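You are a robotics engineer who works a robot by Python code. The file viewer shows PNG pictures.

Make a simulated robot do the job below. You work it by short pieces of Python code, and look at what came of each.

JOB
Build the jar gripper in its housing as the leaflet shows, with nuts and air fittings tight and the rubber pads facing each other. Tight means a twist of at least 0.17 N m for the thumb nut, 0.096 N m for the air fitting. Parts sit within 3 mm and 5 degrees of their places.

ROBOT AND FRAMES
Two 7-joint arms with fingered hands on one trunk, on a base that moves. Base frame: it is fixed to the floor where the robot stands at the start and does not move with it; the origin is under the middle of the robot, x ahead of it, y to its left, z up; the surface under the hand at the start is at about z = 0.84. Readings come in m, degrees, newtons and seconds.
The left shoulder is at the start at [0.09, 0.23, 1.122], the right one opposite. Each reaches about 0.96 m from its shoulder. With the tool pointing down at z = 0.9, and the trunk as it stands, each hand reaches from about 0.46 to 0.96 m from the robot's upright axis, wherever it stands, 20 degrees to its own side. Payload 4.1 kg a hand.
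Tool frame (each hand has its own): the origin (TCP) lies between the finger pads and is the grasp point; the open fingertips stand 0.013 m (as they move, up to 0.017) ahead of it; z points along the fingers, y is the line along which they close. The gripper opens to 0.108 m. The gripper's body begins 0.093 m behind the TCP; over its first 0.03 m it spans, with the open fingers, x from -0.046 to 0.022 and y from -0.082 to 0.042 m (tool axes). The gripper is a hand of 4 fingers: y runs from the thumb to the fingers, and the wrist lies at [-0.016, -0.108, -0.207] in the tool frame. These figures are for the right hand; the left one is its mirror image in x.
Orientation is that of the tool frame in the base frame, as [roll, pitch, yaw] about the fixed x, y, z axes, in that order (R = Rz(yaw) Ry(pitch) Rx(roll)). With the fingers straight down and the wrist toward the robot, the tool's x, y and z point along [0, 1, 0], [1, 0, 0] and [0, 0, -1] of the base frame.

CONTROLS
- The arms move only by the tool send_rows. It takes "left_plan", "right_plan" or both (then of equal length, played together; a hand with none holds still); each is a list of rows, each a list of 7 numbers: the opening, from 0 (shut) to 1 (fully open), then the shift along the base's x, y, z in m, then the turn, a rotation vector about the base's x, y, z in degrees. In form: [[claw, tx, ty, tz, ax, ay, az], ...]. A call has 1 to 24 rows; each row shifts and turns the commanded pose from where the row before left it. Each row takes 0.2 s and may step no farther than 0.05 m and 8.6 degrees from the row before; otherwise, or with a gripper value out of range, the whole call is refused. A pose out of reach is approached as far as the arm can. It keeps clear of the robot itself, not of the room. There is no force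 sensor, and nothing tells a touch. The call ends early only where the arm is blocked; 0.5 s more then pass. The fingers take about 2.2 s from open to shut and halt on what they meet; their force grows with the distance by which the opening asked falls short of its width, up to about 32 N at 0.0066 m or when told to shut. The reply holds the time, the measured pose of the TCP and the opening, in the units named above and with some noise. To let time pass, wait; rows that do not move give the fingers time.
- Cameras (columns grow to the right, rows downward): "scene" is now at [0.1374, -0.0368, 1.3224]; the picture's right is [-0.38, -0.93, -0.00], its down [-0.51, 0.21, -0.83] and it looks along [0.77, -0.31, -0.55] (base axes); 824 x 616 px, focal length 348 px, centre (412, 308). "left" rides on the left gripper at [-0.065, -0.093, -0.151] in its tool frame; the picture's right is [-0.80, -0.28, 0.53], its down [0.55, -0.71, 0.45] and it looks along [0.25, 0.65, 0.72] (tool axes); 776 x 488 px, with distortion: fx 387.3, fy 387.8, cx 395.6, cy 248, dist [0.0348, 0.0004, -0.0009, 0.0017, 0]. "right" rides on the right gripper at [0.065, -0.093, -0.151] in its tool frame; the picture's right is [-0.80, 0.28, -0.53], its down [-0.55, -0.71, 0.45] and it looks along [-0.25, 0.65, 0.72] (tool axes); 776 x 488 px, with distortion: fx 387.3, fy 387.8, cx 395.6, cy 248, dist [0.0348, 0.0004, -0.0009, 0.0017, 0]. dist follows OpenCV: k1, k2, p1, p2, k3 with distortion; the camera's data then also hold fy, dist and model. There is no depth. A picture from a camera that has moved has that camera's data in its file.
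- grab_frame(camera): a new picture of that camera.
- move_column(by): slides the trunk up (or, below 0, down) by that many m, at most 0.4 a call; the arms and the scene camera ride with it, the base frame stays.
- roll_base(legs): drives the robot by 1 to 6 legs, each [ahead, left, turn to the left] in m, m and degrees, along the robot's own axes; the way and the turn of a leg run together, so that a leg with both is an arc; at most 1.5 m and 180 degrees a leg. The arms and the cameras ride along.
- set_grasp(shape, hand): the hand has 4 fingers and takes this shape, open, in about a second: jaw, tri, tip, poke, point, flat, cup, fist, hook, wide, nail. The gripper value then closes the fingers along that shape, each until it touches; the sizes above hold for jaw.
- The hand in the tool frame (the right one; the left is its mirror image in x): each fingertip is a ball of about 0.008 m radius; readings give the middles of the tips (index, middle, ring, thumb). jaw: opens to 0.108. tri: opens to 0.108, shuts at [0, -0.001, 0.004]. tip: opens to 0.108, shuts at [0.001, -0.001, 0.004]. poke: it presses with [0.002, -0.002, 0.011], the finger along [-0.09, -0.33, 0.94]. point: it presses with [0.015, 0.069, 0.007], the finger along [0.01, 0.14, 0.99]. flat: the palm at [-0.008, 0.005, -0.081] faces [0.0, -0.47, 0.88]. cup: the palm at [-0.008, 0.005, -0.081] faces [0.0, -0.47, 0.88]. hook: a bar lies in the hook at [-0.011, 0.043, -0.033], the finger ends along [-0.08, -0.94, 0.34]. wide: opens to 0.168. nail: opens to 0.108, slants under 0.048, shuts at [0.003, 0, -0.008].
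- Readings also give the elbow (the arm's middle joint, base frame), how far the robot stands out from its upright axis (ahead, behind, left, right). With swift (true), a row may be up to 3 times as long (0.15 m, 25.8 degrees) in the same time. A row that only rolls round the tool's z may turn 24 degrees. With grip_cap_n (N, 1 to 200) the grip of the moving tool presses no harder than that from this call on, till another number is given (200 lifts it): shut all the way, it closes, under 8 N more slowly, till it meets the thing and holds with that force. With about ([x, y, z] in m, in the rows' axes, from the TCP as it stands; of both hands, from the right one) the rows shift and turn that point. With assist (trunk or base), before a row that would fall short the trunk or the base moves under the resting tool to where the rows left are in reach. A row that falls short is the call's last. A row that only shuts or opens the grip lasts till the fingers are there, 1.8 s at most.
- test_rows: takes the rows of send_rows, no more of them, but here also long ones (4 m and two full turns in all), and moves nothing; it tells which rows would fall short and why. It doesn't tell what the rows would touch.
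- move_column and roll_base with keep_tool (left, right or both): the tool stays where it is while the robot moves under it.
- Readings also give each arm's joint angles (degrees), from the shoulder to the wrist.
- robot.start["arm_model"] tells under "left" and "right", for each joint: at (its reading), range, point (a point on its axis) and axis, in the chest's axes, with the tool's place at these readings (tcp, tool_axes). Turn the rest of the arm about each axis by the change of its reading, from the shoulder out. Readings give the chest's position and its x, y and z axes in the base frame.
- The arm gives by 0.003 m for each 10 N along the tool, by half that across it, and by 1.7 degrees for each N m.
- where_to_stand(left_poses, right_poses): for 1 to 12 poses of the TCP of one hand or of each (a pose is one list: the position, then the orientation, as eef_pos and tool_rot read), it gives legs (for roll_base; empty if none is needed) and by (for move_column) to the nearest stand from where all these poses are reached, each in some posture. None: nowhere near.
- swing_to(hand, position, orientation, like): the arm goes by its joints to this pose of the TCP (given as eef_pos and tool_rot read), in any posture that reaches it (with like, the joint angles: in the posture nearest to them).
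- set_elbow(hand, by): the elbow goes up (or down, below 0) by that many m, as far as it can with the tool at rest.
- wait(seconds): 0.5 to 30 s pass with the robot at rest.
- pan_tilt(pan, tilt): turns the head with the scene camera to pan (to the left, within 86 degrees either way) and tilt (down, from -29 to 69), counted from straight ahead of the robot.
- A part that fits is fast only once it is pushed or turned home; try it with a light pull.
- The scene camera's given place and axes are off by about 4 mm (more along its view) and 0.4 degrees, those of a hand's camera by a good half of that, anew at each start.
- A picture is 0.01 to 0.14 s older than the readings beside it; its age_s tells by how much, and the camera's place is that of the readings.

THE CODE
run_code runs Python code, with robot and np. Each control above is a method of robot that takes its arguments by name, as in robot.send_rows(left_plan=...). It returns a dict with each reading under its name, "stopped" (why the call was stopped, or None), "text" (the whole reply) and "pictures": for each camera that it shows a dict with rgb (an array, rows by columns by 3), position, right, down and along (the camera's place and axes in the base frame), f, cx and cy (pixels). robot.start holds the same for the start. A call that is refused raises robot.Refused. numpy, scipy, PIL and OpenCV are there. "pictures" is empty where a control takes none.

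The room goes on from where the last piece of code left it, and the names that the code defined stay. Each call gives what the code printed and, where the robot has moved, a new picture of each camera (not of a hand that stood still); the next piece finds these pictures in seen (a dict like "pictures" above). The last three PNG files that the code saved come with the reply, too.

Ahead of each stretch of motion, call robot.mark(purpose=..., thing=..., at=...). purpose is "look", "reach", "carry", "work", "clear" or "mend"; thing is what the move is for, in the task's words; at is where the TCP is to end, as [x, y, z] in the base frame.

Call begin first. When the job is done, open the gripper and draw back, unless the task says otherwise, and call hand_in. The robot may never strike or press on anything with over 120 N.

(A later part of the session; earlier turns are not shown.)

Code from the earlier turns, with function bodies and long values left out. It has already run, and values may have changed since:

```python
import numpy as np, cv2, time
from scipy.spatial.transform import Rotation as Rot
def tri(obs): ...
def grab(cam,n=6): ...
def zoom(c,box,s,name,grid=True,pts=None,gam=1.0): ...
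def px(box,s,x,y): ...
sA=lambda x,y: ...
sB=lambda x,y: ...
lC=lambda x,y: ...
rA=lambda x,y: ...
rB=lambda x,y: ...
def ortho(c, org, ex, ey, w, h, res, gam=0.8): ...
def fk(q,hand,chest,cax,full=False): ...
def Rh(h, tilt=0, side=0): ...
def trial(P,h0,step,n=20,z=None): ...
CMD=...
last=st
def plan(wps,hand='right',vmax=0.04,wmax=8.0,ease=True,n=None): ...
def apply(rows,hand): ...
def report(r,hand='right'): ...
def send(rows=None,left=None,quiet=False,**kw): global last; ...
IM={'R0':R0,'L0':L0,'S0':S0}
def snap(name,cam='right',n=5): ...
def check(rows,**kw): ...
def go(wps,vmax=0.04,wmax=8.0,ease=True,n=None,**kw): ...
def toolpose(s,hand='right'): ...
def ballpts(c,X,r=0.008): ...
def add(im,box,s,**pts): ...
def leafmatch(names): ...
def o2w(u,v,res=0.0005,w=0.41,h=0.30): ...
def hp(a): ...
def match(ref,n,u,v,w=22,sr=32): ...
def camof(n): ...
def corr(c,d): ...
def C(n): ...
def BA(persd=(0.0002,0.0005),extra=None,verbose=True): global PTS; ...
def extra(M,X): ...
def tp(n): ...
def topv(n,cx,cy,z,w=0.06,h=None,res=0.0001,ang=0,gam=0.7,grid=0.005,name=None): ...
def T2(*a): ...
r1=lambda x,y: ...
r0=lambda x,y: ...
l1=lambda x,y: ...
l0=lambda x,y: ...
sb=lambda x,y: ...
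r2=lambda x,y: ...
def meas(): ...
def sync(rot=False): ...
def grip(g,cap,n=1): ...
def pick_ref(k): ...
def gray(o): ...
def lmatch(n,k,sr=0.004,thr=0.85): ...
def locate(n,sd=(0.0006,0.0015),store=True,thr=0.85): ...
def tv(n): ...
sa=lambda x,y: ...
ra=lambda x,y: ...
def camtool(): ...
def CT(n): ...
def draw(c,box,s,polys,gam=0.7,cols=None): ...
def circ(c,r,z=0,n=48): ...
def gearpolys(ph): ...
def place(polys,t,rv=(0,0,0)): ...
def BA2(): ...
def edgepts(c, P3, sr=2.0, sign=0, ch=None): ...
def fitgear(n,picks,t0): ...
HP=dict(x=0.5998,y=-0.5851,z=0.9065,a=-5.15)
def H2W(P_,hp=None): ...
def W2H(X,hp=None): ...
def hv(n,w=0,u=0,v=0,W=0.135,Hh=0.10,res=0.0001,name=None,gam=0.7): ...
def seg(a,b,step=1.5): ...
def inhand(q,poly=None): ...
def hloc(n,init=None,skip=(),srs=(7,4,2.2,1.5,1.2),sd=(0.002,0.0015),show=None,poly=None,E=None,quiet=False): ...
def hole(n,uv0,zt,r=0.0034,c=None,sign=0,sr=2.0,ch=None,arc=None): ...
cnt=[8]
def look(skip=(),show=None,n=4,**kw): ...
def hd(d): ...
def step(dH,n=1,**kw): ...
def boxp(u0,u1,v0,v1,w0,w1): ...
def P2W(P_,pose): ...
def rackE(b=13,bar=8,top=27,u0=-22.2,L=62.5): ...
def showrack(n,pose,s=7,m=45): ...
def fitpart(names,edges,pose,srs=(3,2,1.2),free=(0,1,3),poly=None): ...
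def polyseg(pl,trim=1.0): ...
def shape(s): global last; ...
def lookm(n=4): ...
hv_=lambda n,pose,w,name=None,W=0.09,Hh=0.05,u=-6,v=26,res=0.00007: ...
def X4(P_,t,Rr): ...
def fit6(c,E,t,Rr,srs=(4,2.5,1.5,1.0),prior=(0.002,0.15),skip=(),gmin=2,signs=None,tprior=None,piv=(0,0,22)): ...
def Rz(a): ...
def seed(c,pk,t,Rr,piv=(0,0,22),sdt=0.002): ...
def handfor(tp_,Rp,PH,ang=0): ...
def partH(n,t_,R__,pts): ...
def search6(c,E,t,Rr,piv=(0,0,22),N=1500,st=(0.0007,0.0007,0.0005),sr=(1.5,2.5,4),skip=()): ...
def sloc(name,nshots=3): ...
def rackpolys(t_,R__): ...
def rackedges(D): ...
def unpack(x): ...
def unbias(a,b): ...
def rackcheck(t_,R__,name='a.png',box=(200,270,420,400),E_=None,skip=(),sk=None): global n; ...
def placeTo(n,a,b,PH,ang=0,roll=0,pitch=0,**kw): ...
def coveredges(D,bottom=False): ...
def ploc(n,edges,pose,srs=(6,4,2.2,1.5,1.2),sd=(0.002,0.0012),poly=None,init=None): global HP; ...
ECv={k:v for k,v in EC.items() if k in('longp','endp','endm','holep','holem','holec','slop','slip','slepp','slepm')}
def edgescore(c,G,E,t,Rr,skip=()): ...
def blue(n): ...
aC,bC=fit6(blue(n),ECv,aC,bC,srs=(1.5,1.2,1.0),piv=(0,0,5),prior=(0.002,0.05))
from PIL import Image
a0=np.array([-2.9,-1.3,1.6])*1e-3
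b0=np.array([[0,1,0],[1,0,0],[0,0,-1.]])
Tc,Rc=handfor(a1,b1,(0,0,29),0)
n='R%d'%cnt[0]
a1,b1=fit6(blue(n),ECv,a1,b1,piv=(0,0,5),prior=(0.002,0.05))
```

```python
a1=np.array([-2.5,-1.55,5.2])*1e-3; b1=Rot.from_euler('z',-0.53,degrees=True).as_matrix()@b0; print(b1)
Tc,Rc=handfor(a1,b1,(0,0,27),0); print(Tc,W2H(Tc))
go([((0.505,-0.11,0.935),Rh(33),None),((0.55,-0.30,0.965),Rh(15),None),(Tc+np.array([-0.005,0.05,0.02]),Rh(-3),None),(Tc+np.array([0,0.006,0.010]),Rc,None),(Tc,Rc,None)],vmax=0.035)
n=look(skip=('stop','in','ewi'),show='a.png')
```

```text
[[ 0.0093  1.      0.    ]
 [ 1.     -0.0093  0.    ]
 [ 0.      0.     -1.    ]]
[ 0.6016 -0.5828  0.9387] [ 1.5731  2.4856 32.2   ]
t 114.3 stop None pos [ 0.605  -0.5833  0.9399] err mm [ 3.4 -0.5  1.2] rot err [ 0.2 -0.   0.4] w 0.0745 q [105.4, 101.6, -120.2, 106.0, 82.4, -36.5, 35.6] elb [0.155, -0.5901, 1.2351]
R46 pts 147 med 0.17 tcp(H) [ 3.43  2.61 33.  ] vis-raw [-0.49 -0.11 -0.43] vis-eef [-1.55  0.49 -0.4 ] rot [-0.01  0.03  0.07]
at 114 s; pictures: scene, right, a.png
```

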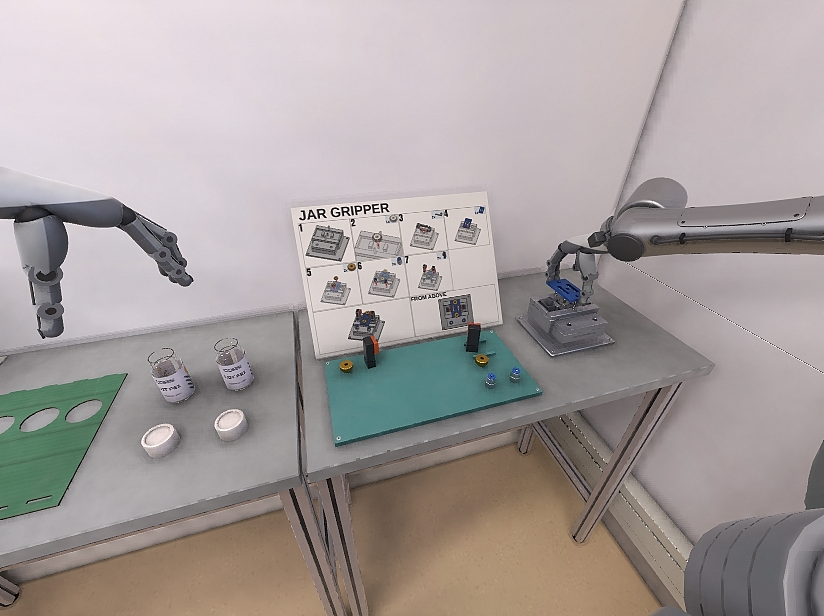

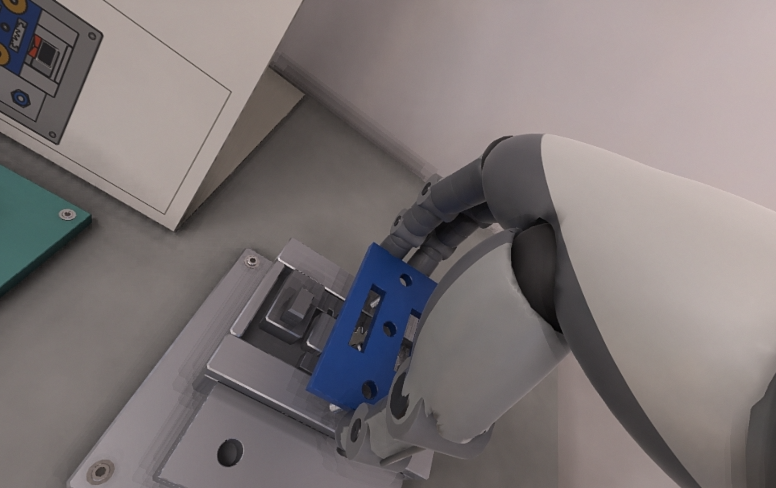

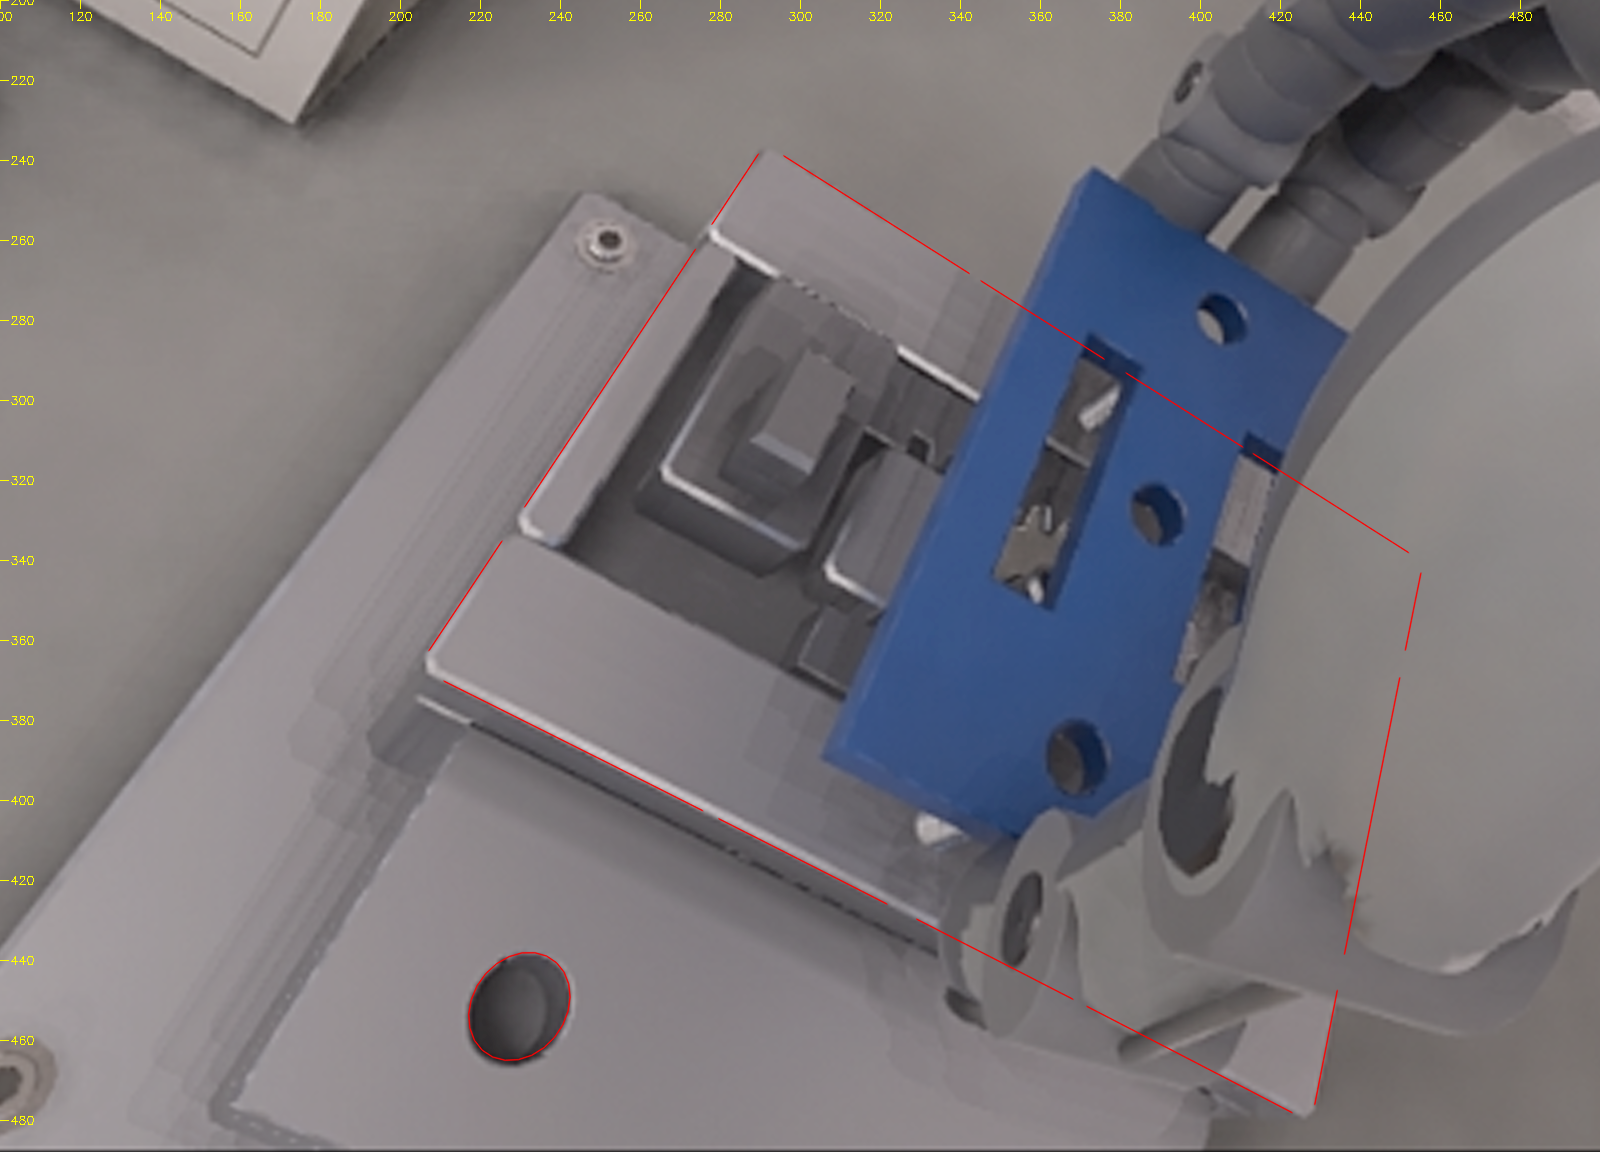

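```python
def covpose(n,uvs=((405.5,279.5),(389,328),(369,389.5))):
    c=dict(CT(n)); im=c['rgb'].astype(np.float32); v=np.clip(2*(im[...,2]-im[...,0]*0.6),0,255).astype(np.uint8); c['rgb']=np.dstack([v]*3)
    c=blue(n)
    hs=[hole(n,uv,0.0002,0.0036,c=c,sr=2.5) for uv in uvs]; P_=np.array([h[0] for h in hs]); print((P_*1e3).round(2).tolist(),[round(h[1]*1e3,2) for h in hs])
    p,Rv=tv(n); print('holes in H',W2H(p+P_@Rv.T).round(2).tolist()); return P_
P_=covpose(n); print(last['right_fingertips'])
```

```text
[[-2.28, 28.35, 0.2], [-2.69, -1.53, 0.2], [-3.01, -31.53, 0.2]] [np.float64(3.62), np.float64(3.65), np.float64(3.75)]
holes in H [[31.78, 0.25, 32.8], [1.9, -0.08, 32.79], [-28.1, -0.31, 32.78]]
[[0.0092, 0.0449, 0.0041], [-0.0086, 0.0448, 0.004], [-0.028, -0.0038, -0.0707], [-0.0052, -0.0463, 0.0027]]
at 114 s; pictures: none, as the robot has not moved
```

```python
a1=np.array([-2.66,-1.57,5.2])*1e-3; b1=Rot.from_euler('z',-0.7,degrees=True).as_matrix()@b0
p,Rv=tv(n); CMD['right']['p']=p
d=hd((-1.85,0.05,-6.0))
send([[0.62,*(d*0.6),0,0,-0.3],[0.62,*(d*0.4),0,0,-0.2]])
n=look(skip=('stop','in','ewi'))
P_=covpose(n)
Image.fromarray(draw(C(n),(280,230,460,430),6,[H2W(np.array([[u+3*np.cos(t),3*np.sin(t),w] for t in np.linspace(0,6.3,30)])) for u in (-29.9,29.9) for w in (0,20)])).save('a.png')
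```

```text
t 115.2 stop None pos [ 0.6023 -0.5842  0.9326] err mm [ 0.7 -1.6 -0.9] rot err [ 0.2 -0.   0.4] w 0.0741 q [104.6, 101.6, -120.4, 106.5, 80.8, -35.8, 37.4] elb [0.1561, -0.5935, 1.2326]
R47 pts 141 med 0.12 tcp(H) [ 2.18  3.16 26.45] vis-raw [-0.74  0.45 -0.74] vis-eef [-0.05  2.05  0.35] rot [-0.01  0.01  0.04]
[[-2.11, 28.33, 0.2], [-2.56, -1.53, 0.2], [-3.01, -31.52, 0.2]] [np.float64(3.62), np.float64(3.62), np.float64(3.73)]
holes in H [[30.47, 0.71, 26.25], [0.61, 0.62, 26.23], [-29.38, 0.54, 26.22]]
at 115 s; pictures: scene, right, a.png
```

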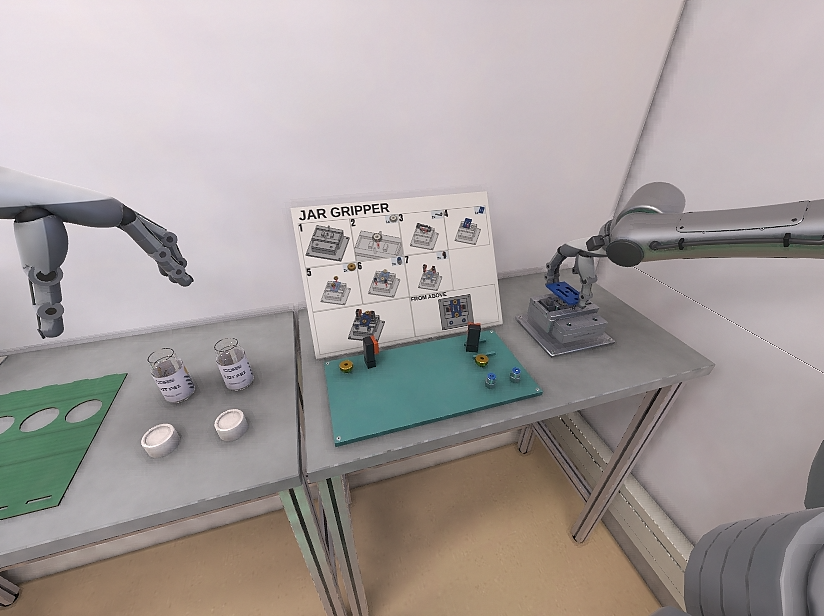

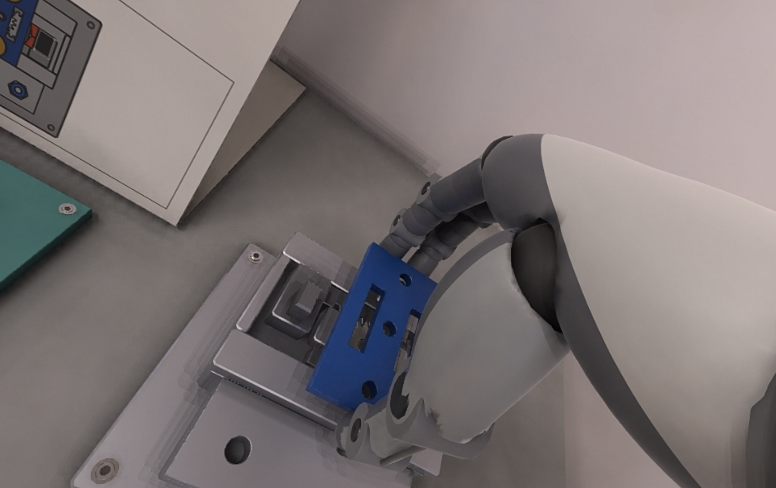

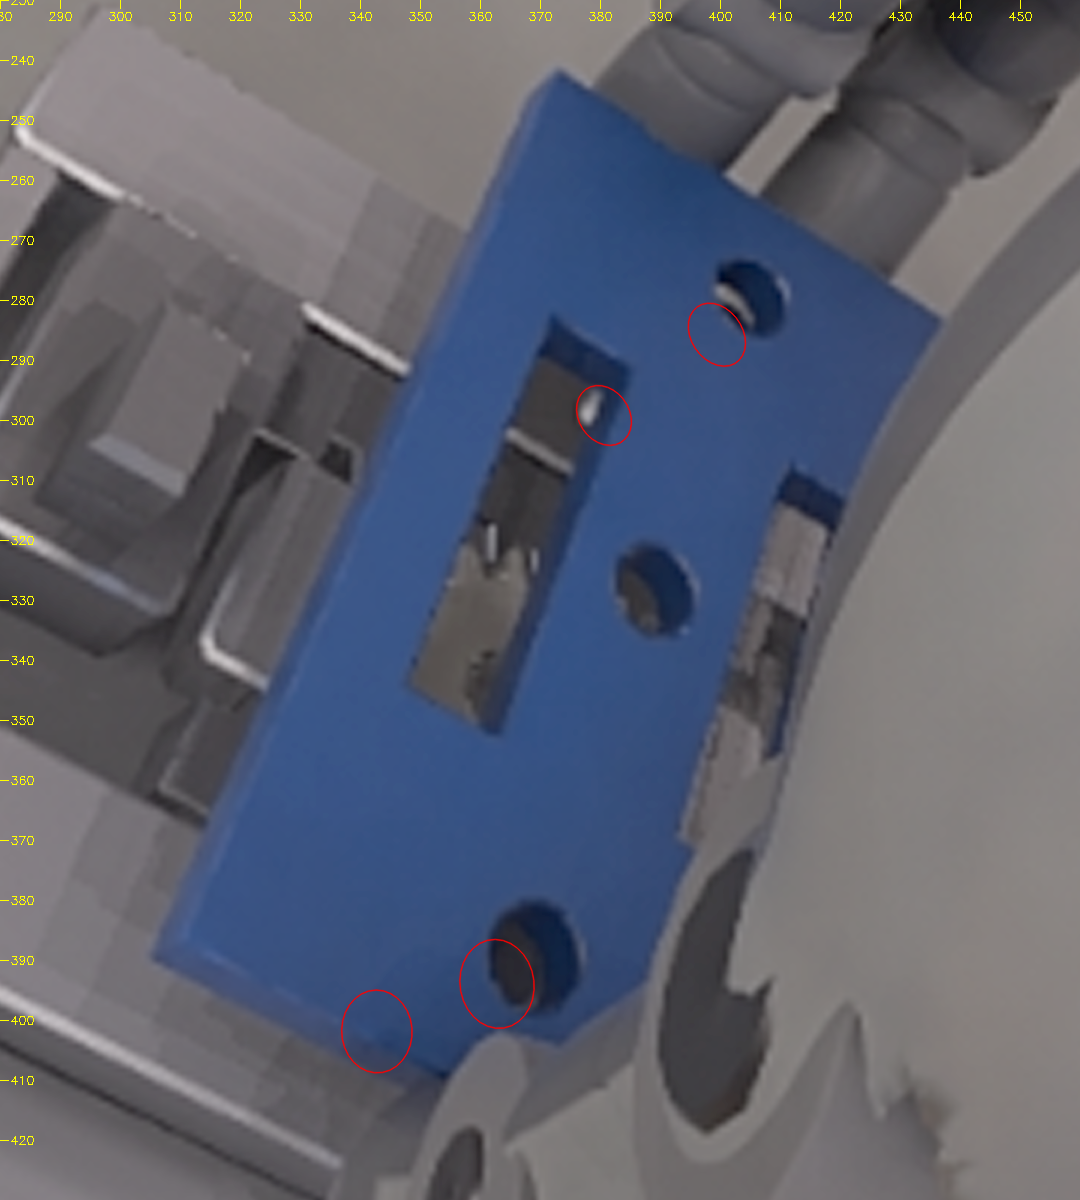

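```python
p,Rv=tv(n); CMD['right']['p']=p
d=hd((-0.55,-0.62,-0.8))
send([[0.62,*d,0,0,0],[0.62,0,0,-0.002,0,0,0],[0.62,0,0,-0.002,0,0,0]])
n=look(skip=('stop','in','ewi'))
P_=covpose(n)
Image.fromarray(draw(C(n),(280,230,460,430),6,[H2W(np.array([[u+3*np.cos(t),3*np.sin(t),w] for t in np.linspace(0,6.3,30)])) for u in (-29.9,29.9) for w in (20,)])).save('a.png')
```

```text
t 116.3 stop None pos [ 0.6012 -0.5836  0.9279] err mm [-0.4 -0.9 -0.2] rot err [ 0.3 -0.   0.4] w 0.0747 q [104.0, 101.9, -120.5, 106.8, 80.1, -35.1, 37.8] elb [0.1552, -0.5934, 1.2316]
R48 pts 137 med 0.18 tcp(H) [ 0.07  1.85 21.53] vis-raw [0.28 0.24 0.33] vis-eef [-1.16  0.34  0.13] rot [-0.    0.02  0.06]
[[-1.84, 29.54, 0.2], [-2.39, -0.62, 0.2], [-2.87, -30.65, 0.2]] [np.float64(3.57), np.float64(3.62), np.float64(3.69)]
holes in H [[29.58, -0.36, 21.28], [-0.58, -0.53, 21.32], [-30.61, -0.63, 21.35]]
at 116 s; pictures: scene, right, a.png
```

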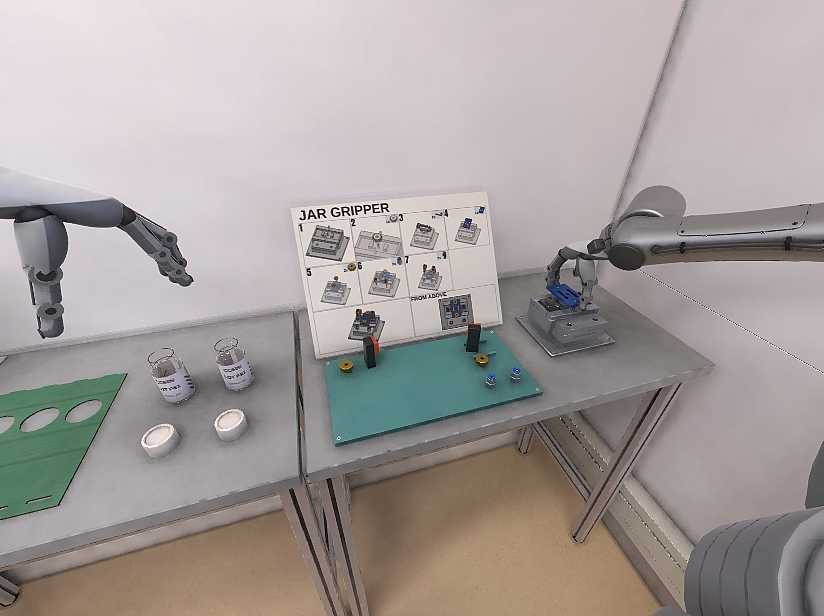

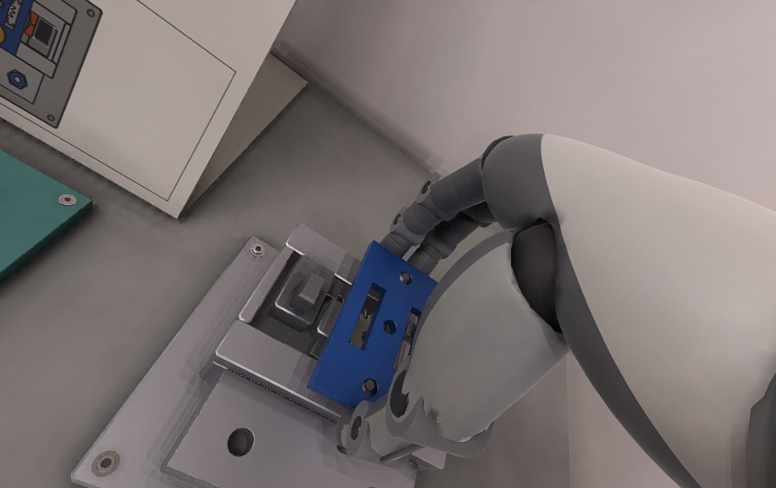

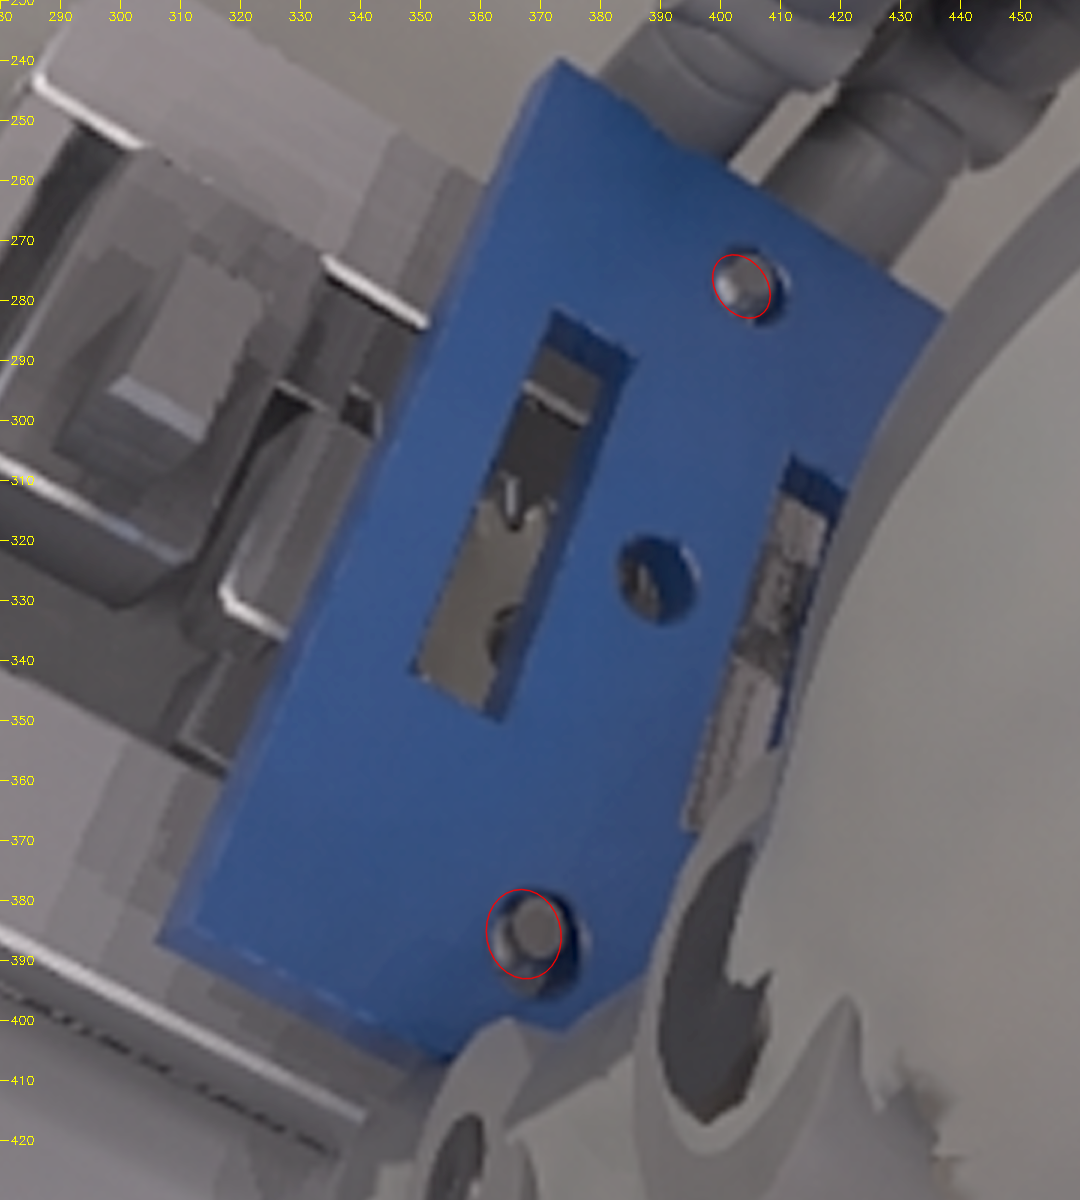

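```python
p,Rv=tv(n); CMD['right']['p']=p
d=hd((1.0,0.4,-3))
send([[0.62,*d,0,0,0],[0.62,0,0,-0.005,0,0,0],[0.62,0,0,-0.004,0,0,0],[0.62,0,0,-0.0025,0,0,0]])
n=look(skip=('stop','in','ewi'))
P_=covpose(n,((405.5,278.5),(389.5,327),(369,388)))
Image.fromarray(draw(C(n),(280,230,460,430),6,[H2W(np.array([[u+3*np.cos(t),3*np.sin(t),w] for t in np.linspace(0,6.3,30)])) for u in (-29.9,29.9) for w in (20,)])).save('a.png')
```

```text
t 117.6 stop None pos [ 0.6015 -0.5827  0.9112] err mm [ 0.4  0.3 -2.3] rot err [ 0.2 -0.1  0.4] w 0.0755 q [101.9, 101.1, -121.0, 106.8, 77.6, -32.8, 40.2] elb [0.1607, -0.5933, 1.2301]
R49 pts 131 med 0.2 tcp(H) [0.97 2.85 5.98] vis-raw [-1.35  0.42  0.01] vis-eef [-0.48  0.36  1.28] rot [-0.02  0.02  0.07]
[[-2.2, 29.45, 0.2], [-2.72, -0.76, 0.2], [-3.08, -30.88, 0.2]] [np.float64(3.91), np.float64(3.84), np.float64(3.93)]
holes in H [[30.39, 0.3, 5.8], [0.17, 0.14, 5.77], [-29.95, 0.15, 5.74]]
at 118 s; pictures: scene, right, a.png
```

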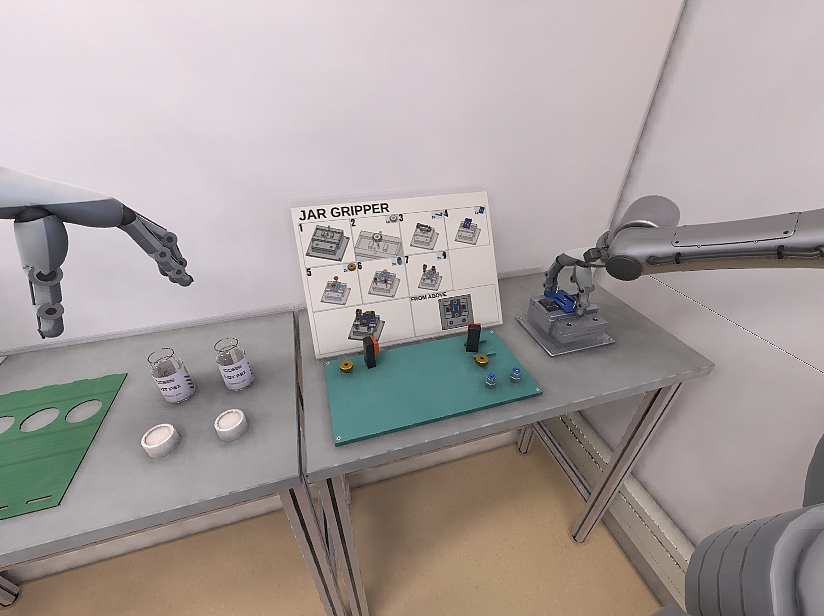

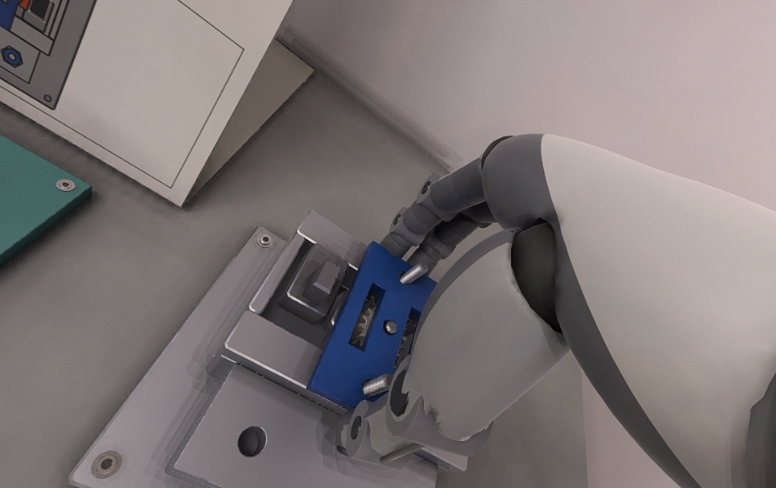

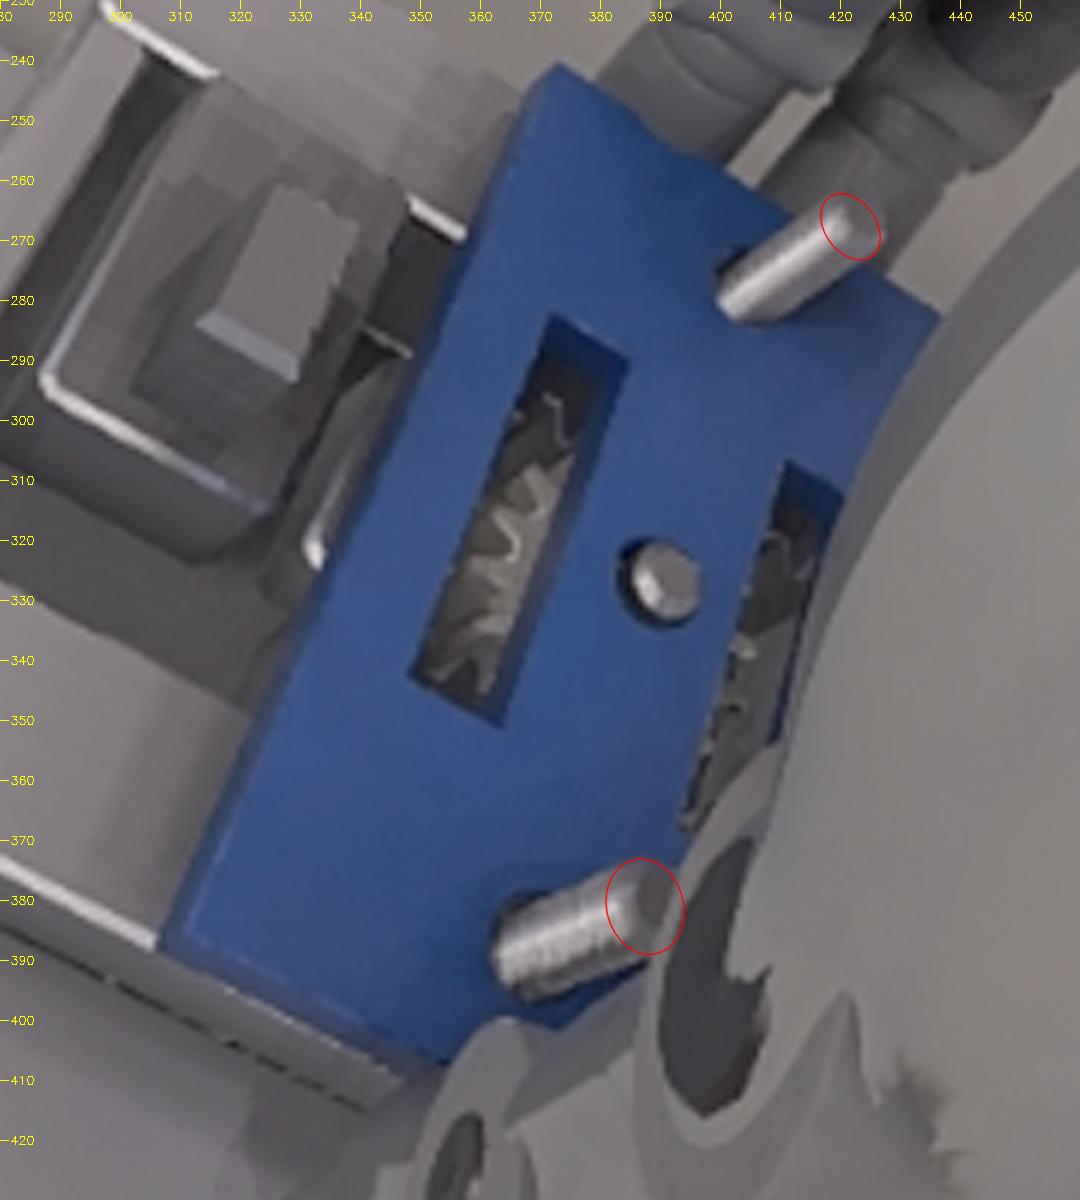

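```python
p,Rv=tv(n); CMD['right']['p']=p
send([[0.62,0,0,-0.0013,0,0,0]],quiet=True)
robot.mark(purpose='clear',thing='cover',at=[0.598,-0.575,0.955])
send([[0.84,0,0,0,0,0,0]],quiet=True)
go([(p+[0,0,0.022],None,0.84),((0.596,-0.572,0.955),Rh(-12),0.8)],vmax=0.015)
n=look(skip=('stop','in','ewi'),show='a.png')
covH=[*H2W((0,0,0)),HP['a']]
c=blue(n); cw=dict(C(n),rgb=c['rgb'])
t_,R_=fit6(cw,ECv,H2W((0,0,-0.5)),Rz(HP['a']),piv=(0,0,5),prior=(0.002,0.03))
print(W2H(t_+R_@np.array([0,0,0.005])),np.degrees(Rot.from_matrix(R_@Rz(HP['a']).T).as_rotvec()))
Image.fromarray(draw(C(n),(250,230,470,450),5,[X4(e,t_,R_) for e in ECv.values()])).save('a.png')
```

```text
t 121.1 stop None pos [ 0.5962 -0.572   0.9538] err mm [ 0.2  0.  -1.2] rot err [ 0.4 -0.1  0.3] w 0.0879 q [105.2, 103.2, -117.5, 110.1, 75.5, -42.0, 47.6] elb [0.1462, -0.5947, 1.2301]
R50 pts 142 med 0.12 tcp(H) [-4.44 12.39 48.02] vis-raw [ 0.57 -0.56  0.01] vis-eef [ 0.29 -0.37  0.72] rot [-0.    0.01  0.02]
fit6 n 113 med 0.22 dx [-0.38  0.77  1.86] dr [-1.13 -0.11  0.46] sd [0.27 0.28 0.67] [0.61 0.44 0.17]
[-0.4481  0.7293  6.3582] [-1.1291 -0.1136  0.4574]
at 121 s; pictures: scene, right, a.png
```

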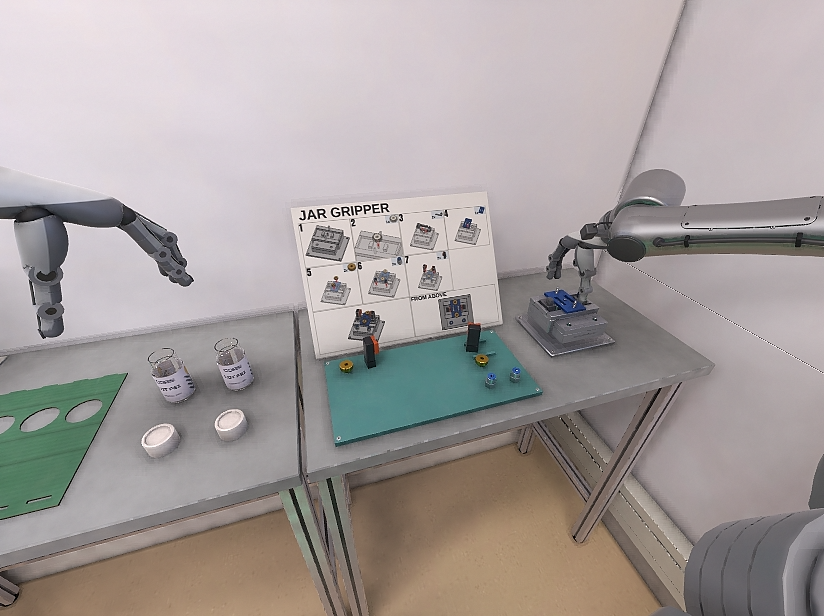

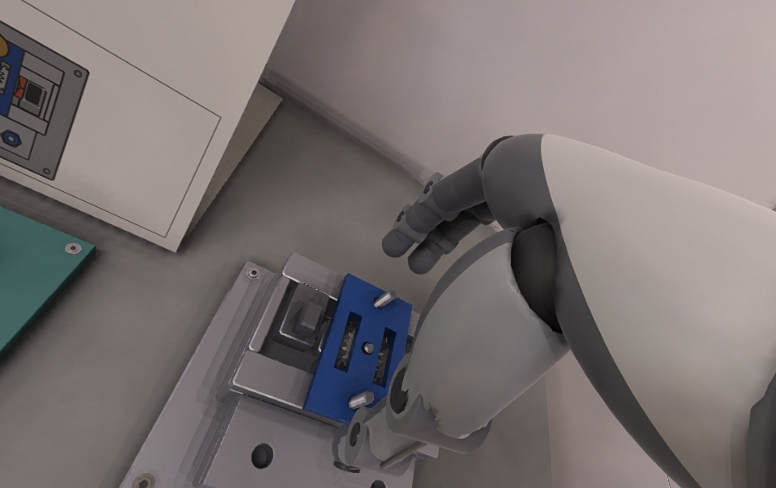

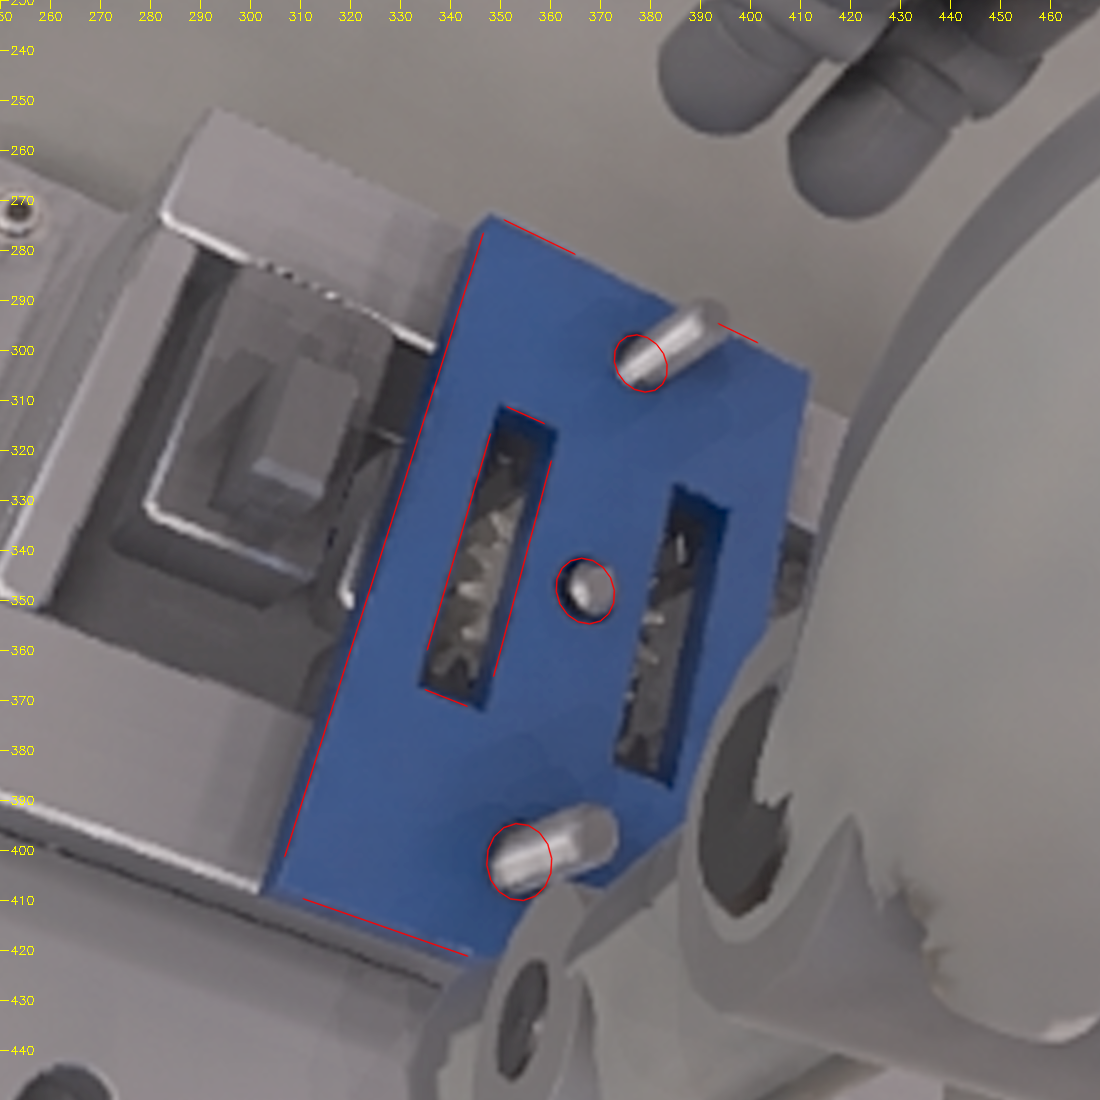

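```python
a=cv2.resize(IM['R41']['rgb'][220:320,145:245],None,fx=8,fy=8,interpolation=cv2.INTER_CUBIC)
a=(255*(a/255.)**0.6).astype(np.uint8)
c=C('R41'); t,r=hole('R41',(196,263),0.8663,0.012,c=c,sr=4); print(t,r)
t2,r2=hole('R41',(198,262),0.8663,0.0033,c=c,sr=2); print(t2,r2)
o=draw(c,(145,220,245,320),8,[circ(t2,r,z,48) for z in (0.8663,0.8603)]+[circ(t2,0.006,0.851,48)])
Image.fromarray(np.hstack([a,o])).save('a.png')
b=cv2.resize(IM['R42']['rgb'][0:220,540:776],None,fx=5,fy=5,interpolation=cv2.INTER_CUBIC); Image.fromarray(np.ascontiguousarray(np.rot90(b))).save('b.png')
s=grab('scene',6); Image.fromarray(cv2.resize(s['rgb'][315:400,455:540],None,fx=10,fy=10,interpolation=cv2.INTER_CUBIC)).save('c.png')
```

```text
[ 0.6258 -0.1007  0.8663] 0.011985000518331623
[ 0.6259 -0.1013  0.8663] 0.003572296939813634
at 121 s; pictures: a.png, b.png, c.png
```

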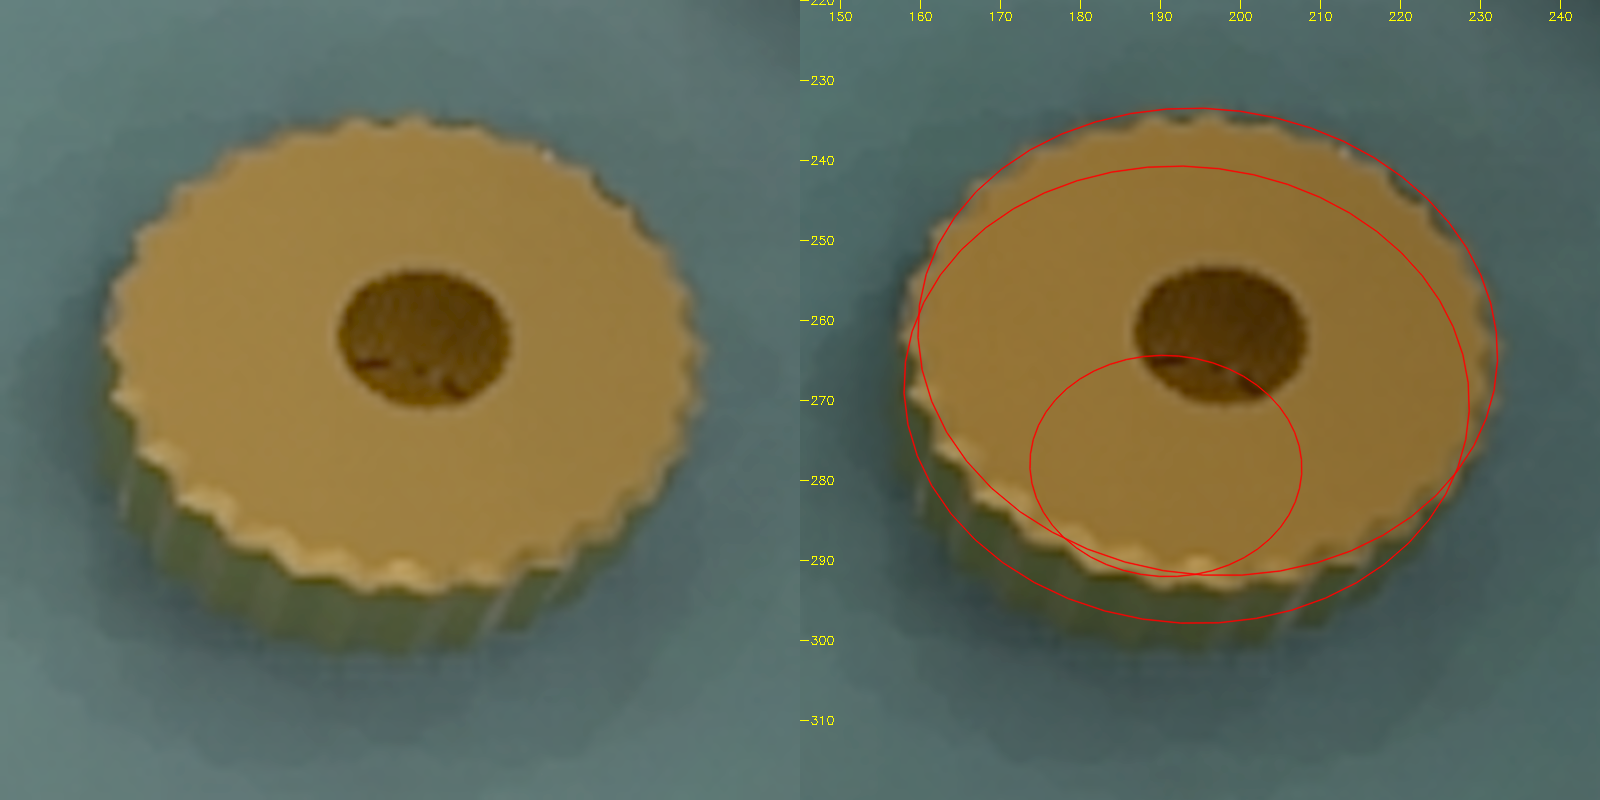

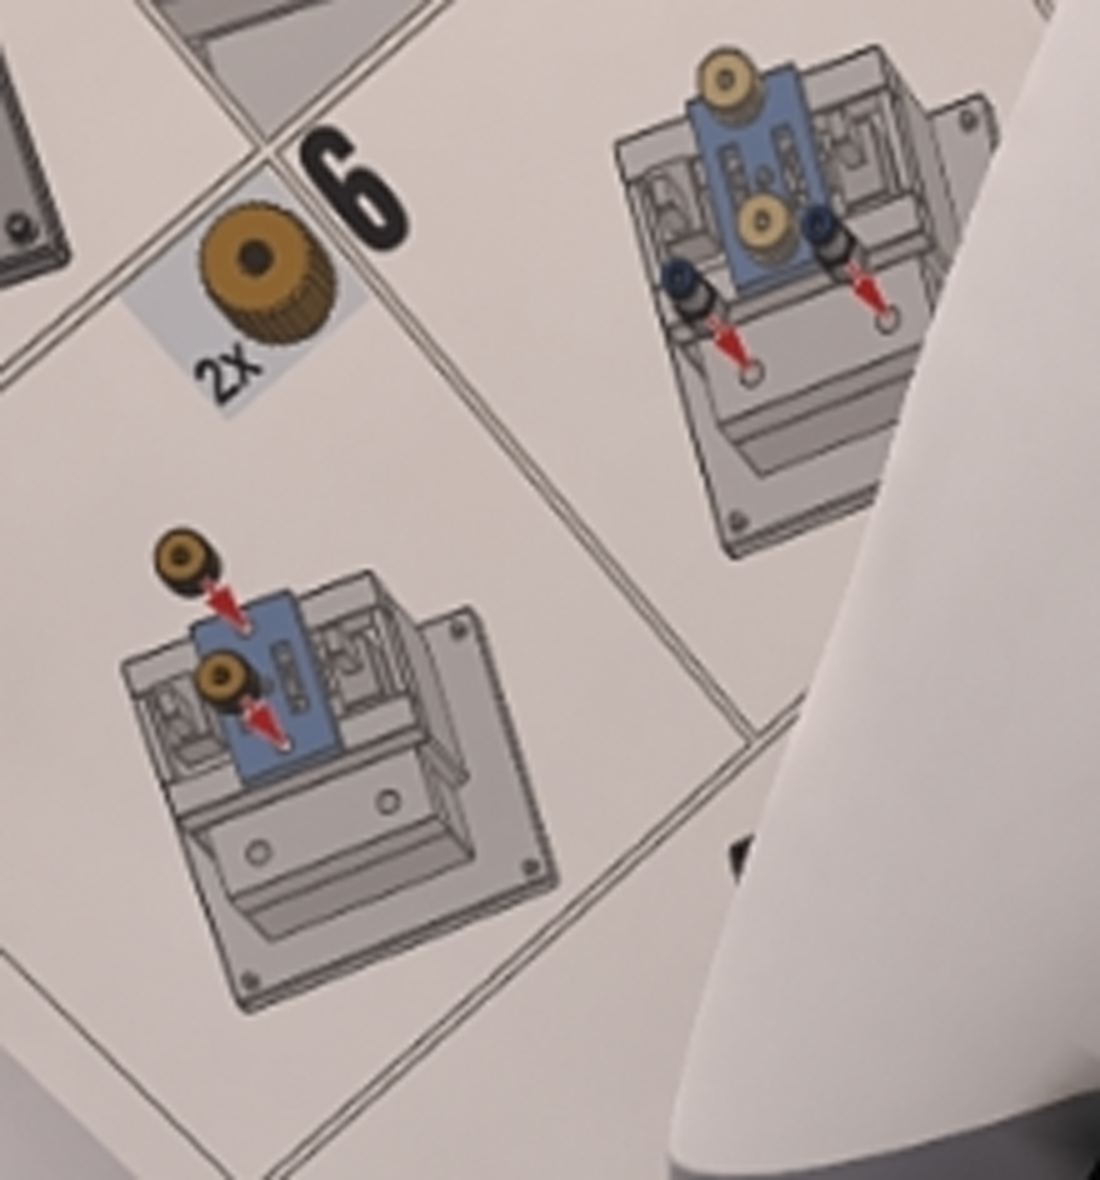

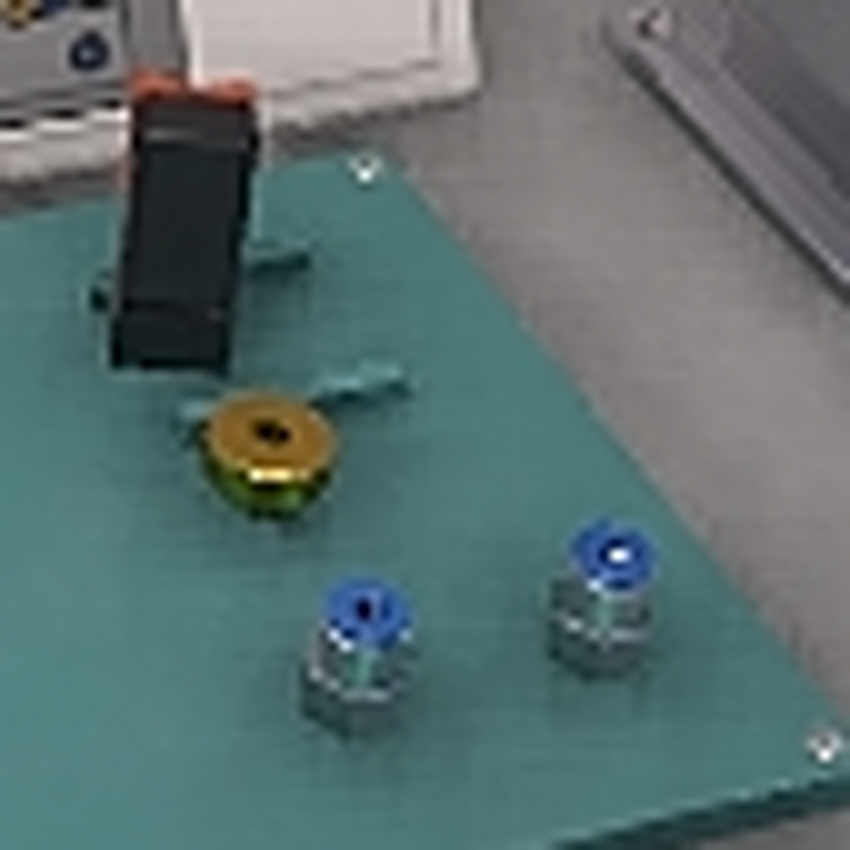

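```python
CMD['right']['p']=tv(n)[0]
NUT=np.array([0.5462,-0.3492,0.8663]); hN=-97
robot.mark(purpose='reach',thing='thumb nut',at=[0.5462,-0.3492,0.866])
go([((0.56,-0.45,0.962),Rh(-60),0.6),((0.5455,-0.365,0.945),Rh(-92),0.42),((0.545,-0.3495,0.915),Rh(hN),0.38),((0.5455,-0.3492,0.889),Rh(hN),0.38)],vmax=0.03)
n=lookm(); print(last['right_fingertips'])
topv(n,0.555,-0.35,0.853,0.11,0.11,name='a.png');
```

```text
t 125.1 stop None pos [ 0.5436 -0.3479  0.8894] err mm [-1.9  1.3  0.4] rot err [-0.2 -0.1  0.4] w 0.0415 q [106.8, 67.7, -114.9, 125.9, 89.7, -94.4, 169.1] elb [0.3504, -0.4746, 1.2628]
R51 n 4 ['mat_fr', 'nutR', 'port1'] rms 0.2 tcp raw [ 0.544  -0.3487  0.8907] vis-raw mm [-1.28 -0.61  0.51] rot [0.06 0.11 0.02]
tcp [ 0.5427 -0.3493  0.8912] vis-eef [-0.89 -1.45  1.81]
[[0.0088, 0.0277, 0.0039], [-0.0088, 0.0277, 0.0037], [-0.0273, -0.0062, -0.059], [-0.0012, -0.0284, 0.0034]]
at 125 s; pictures: scene, right, a.png
```

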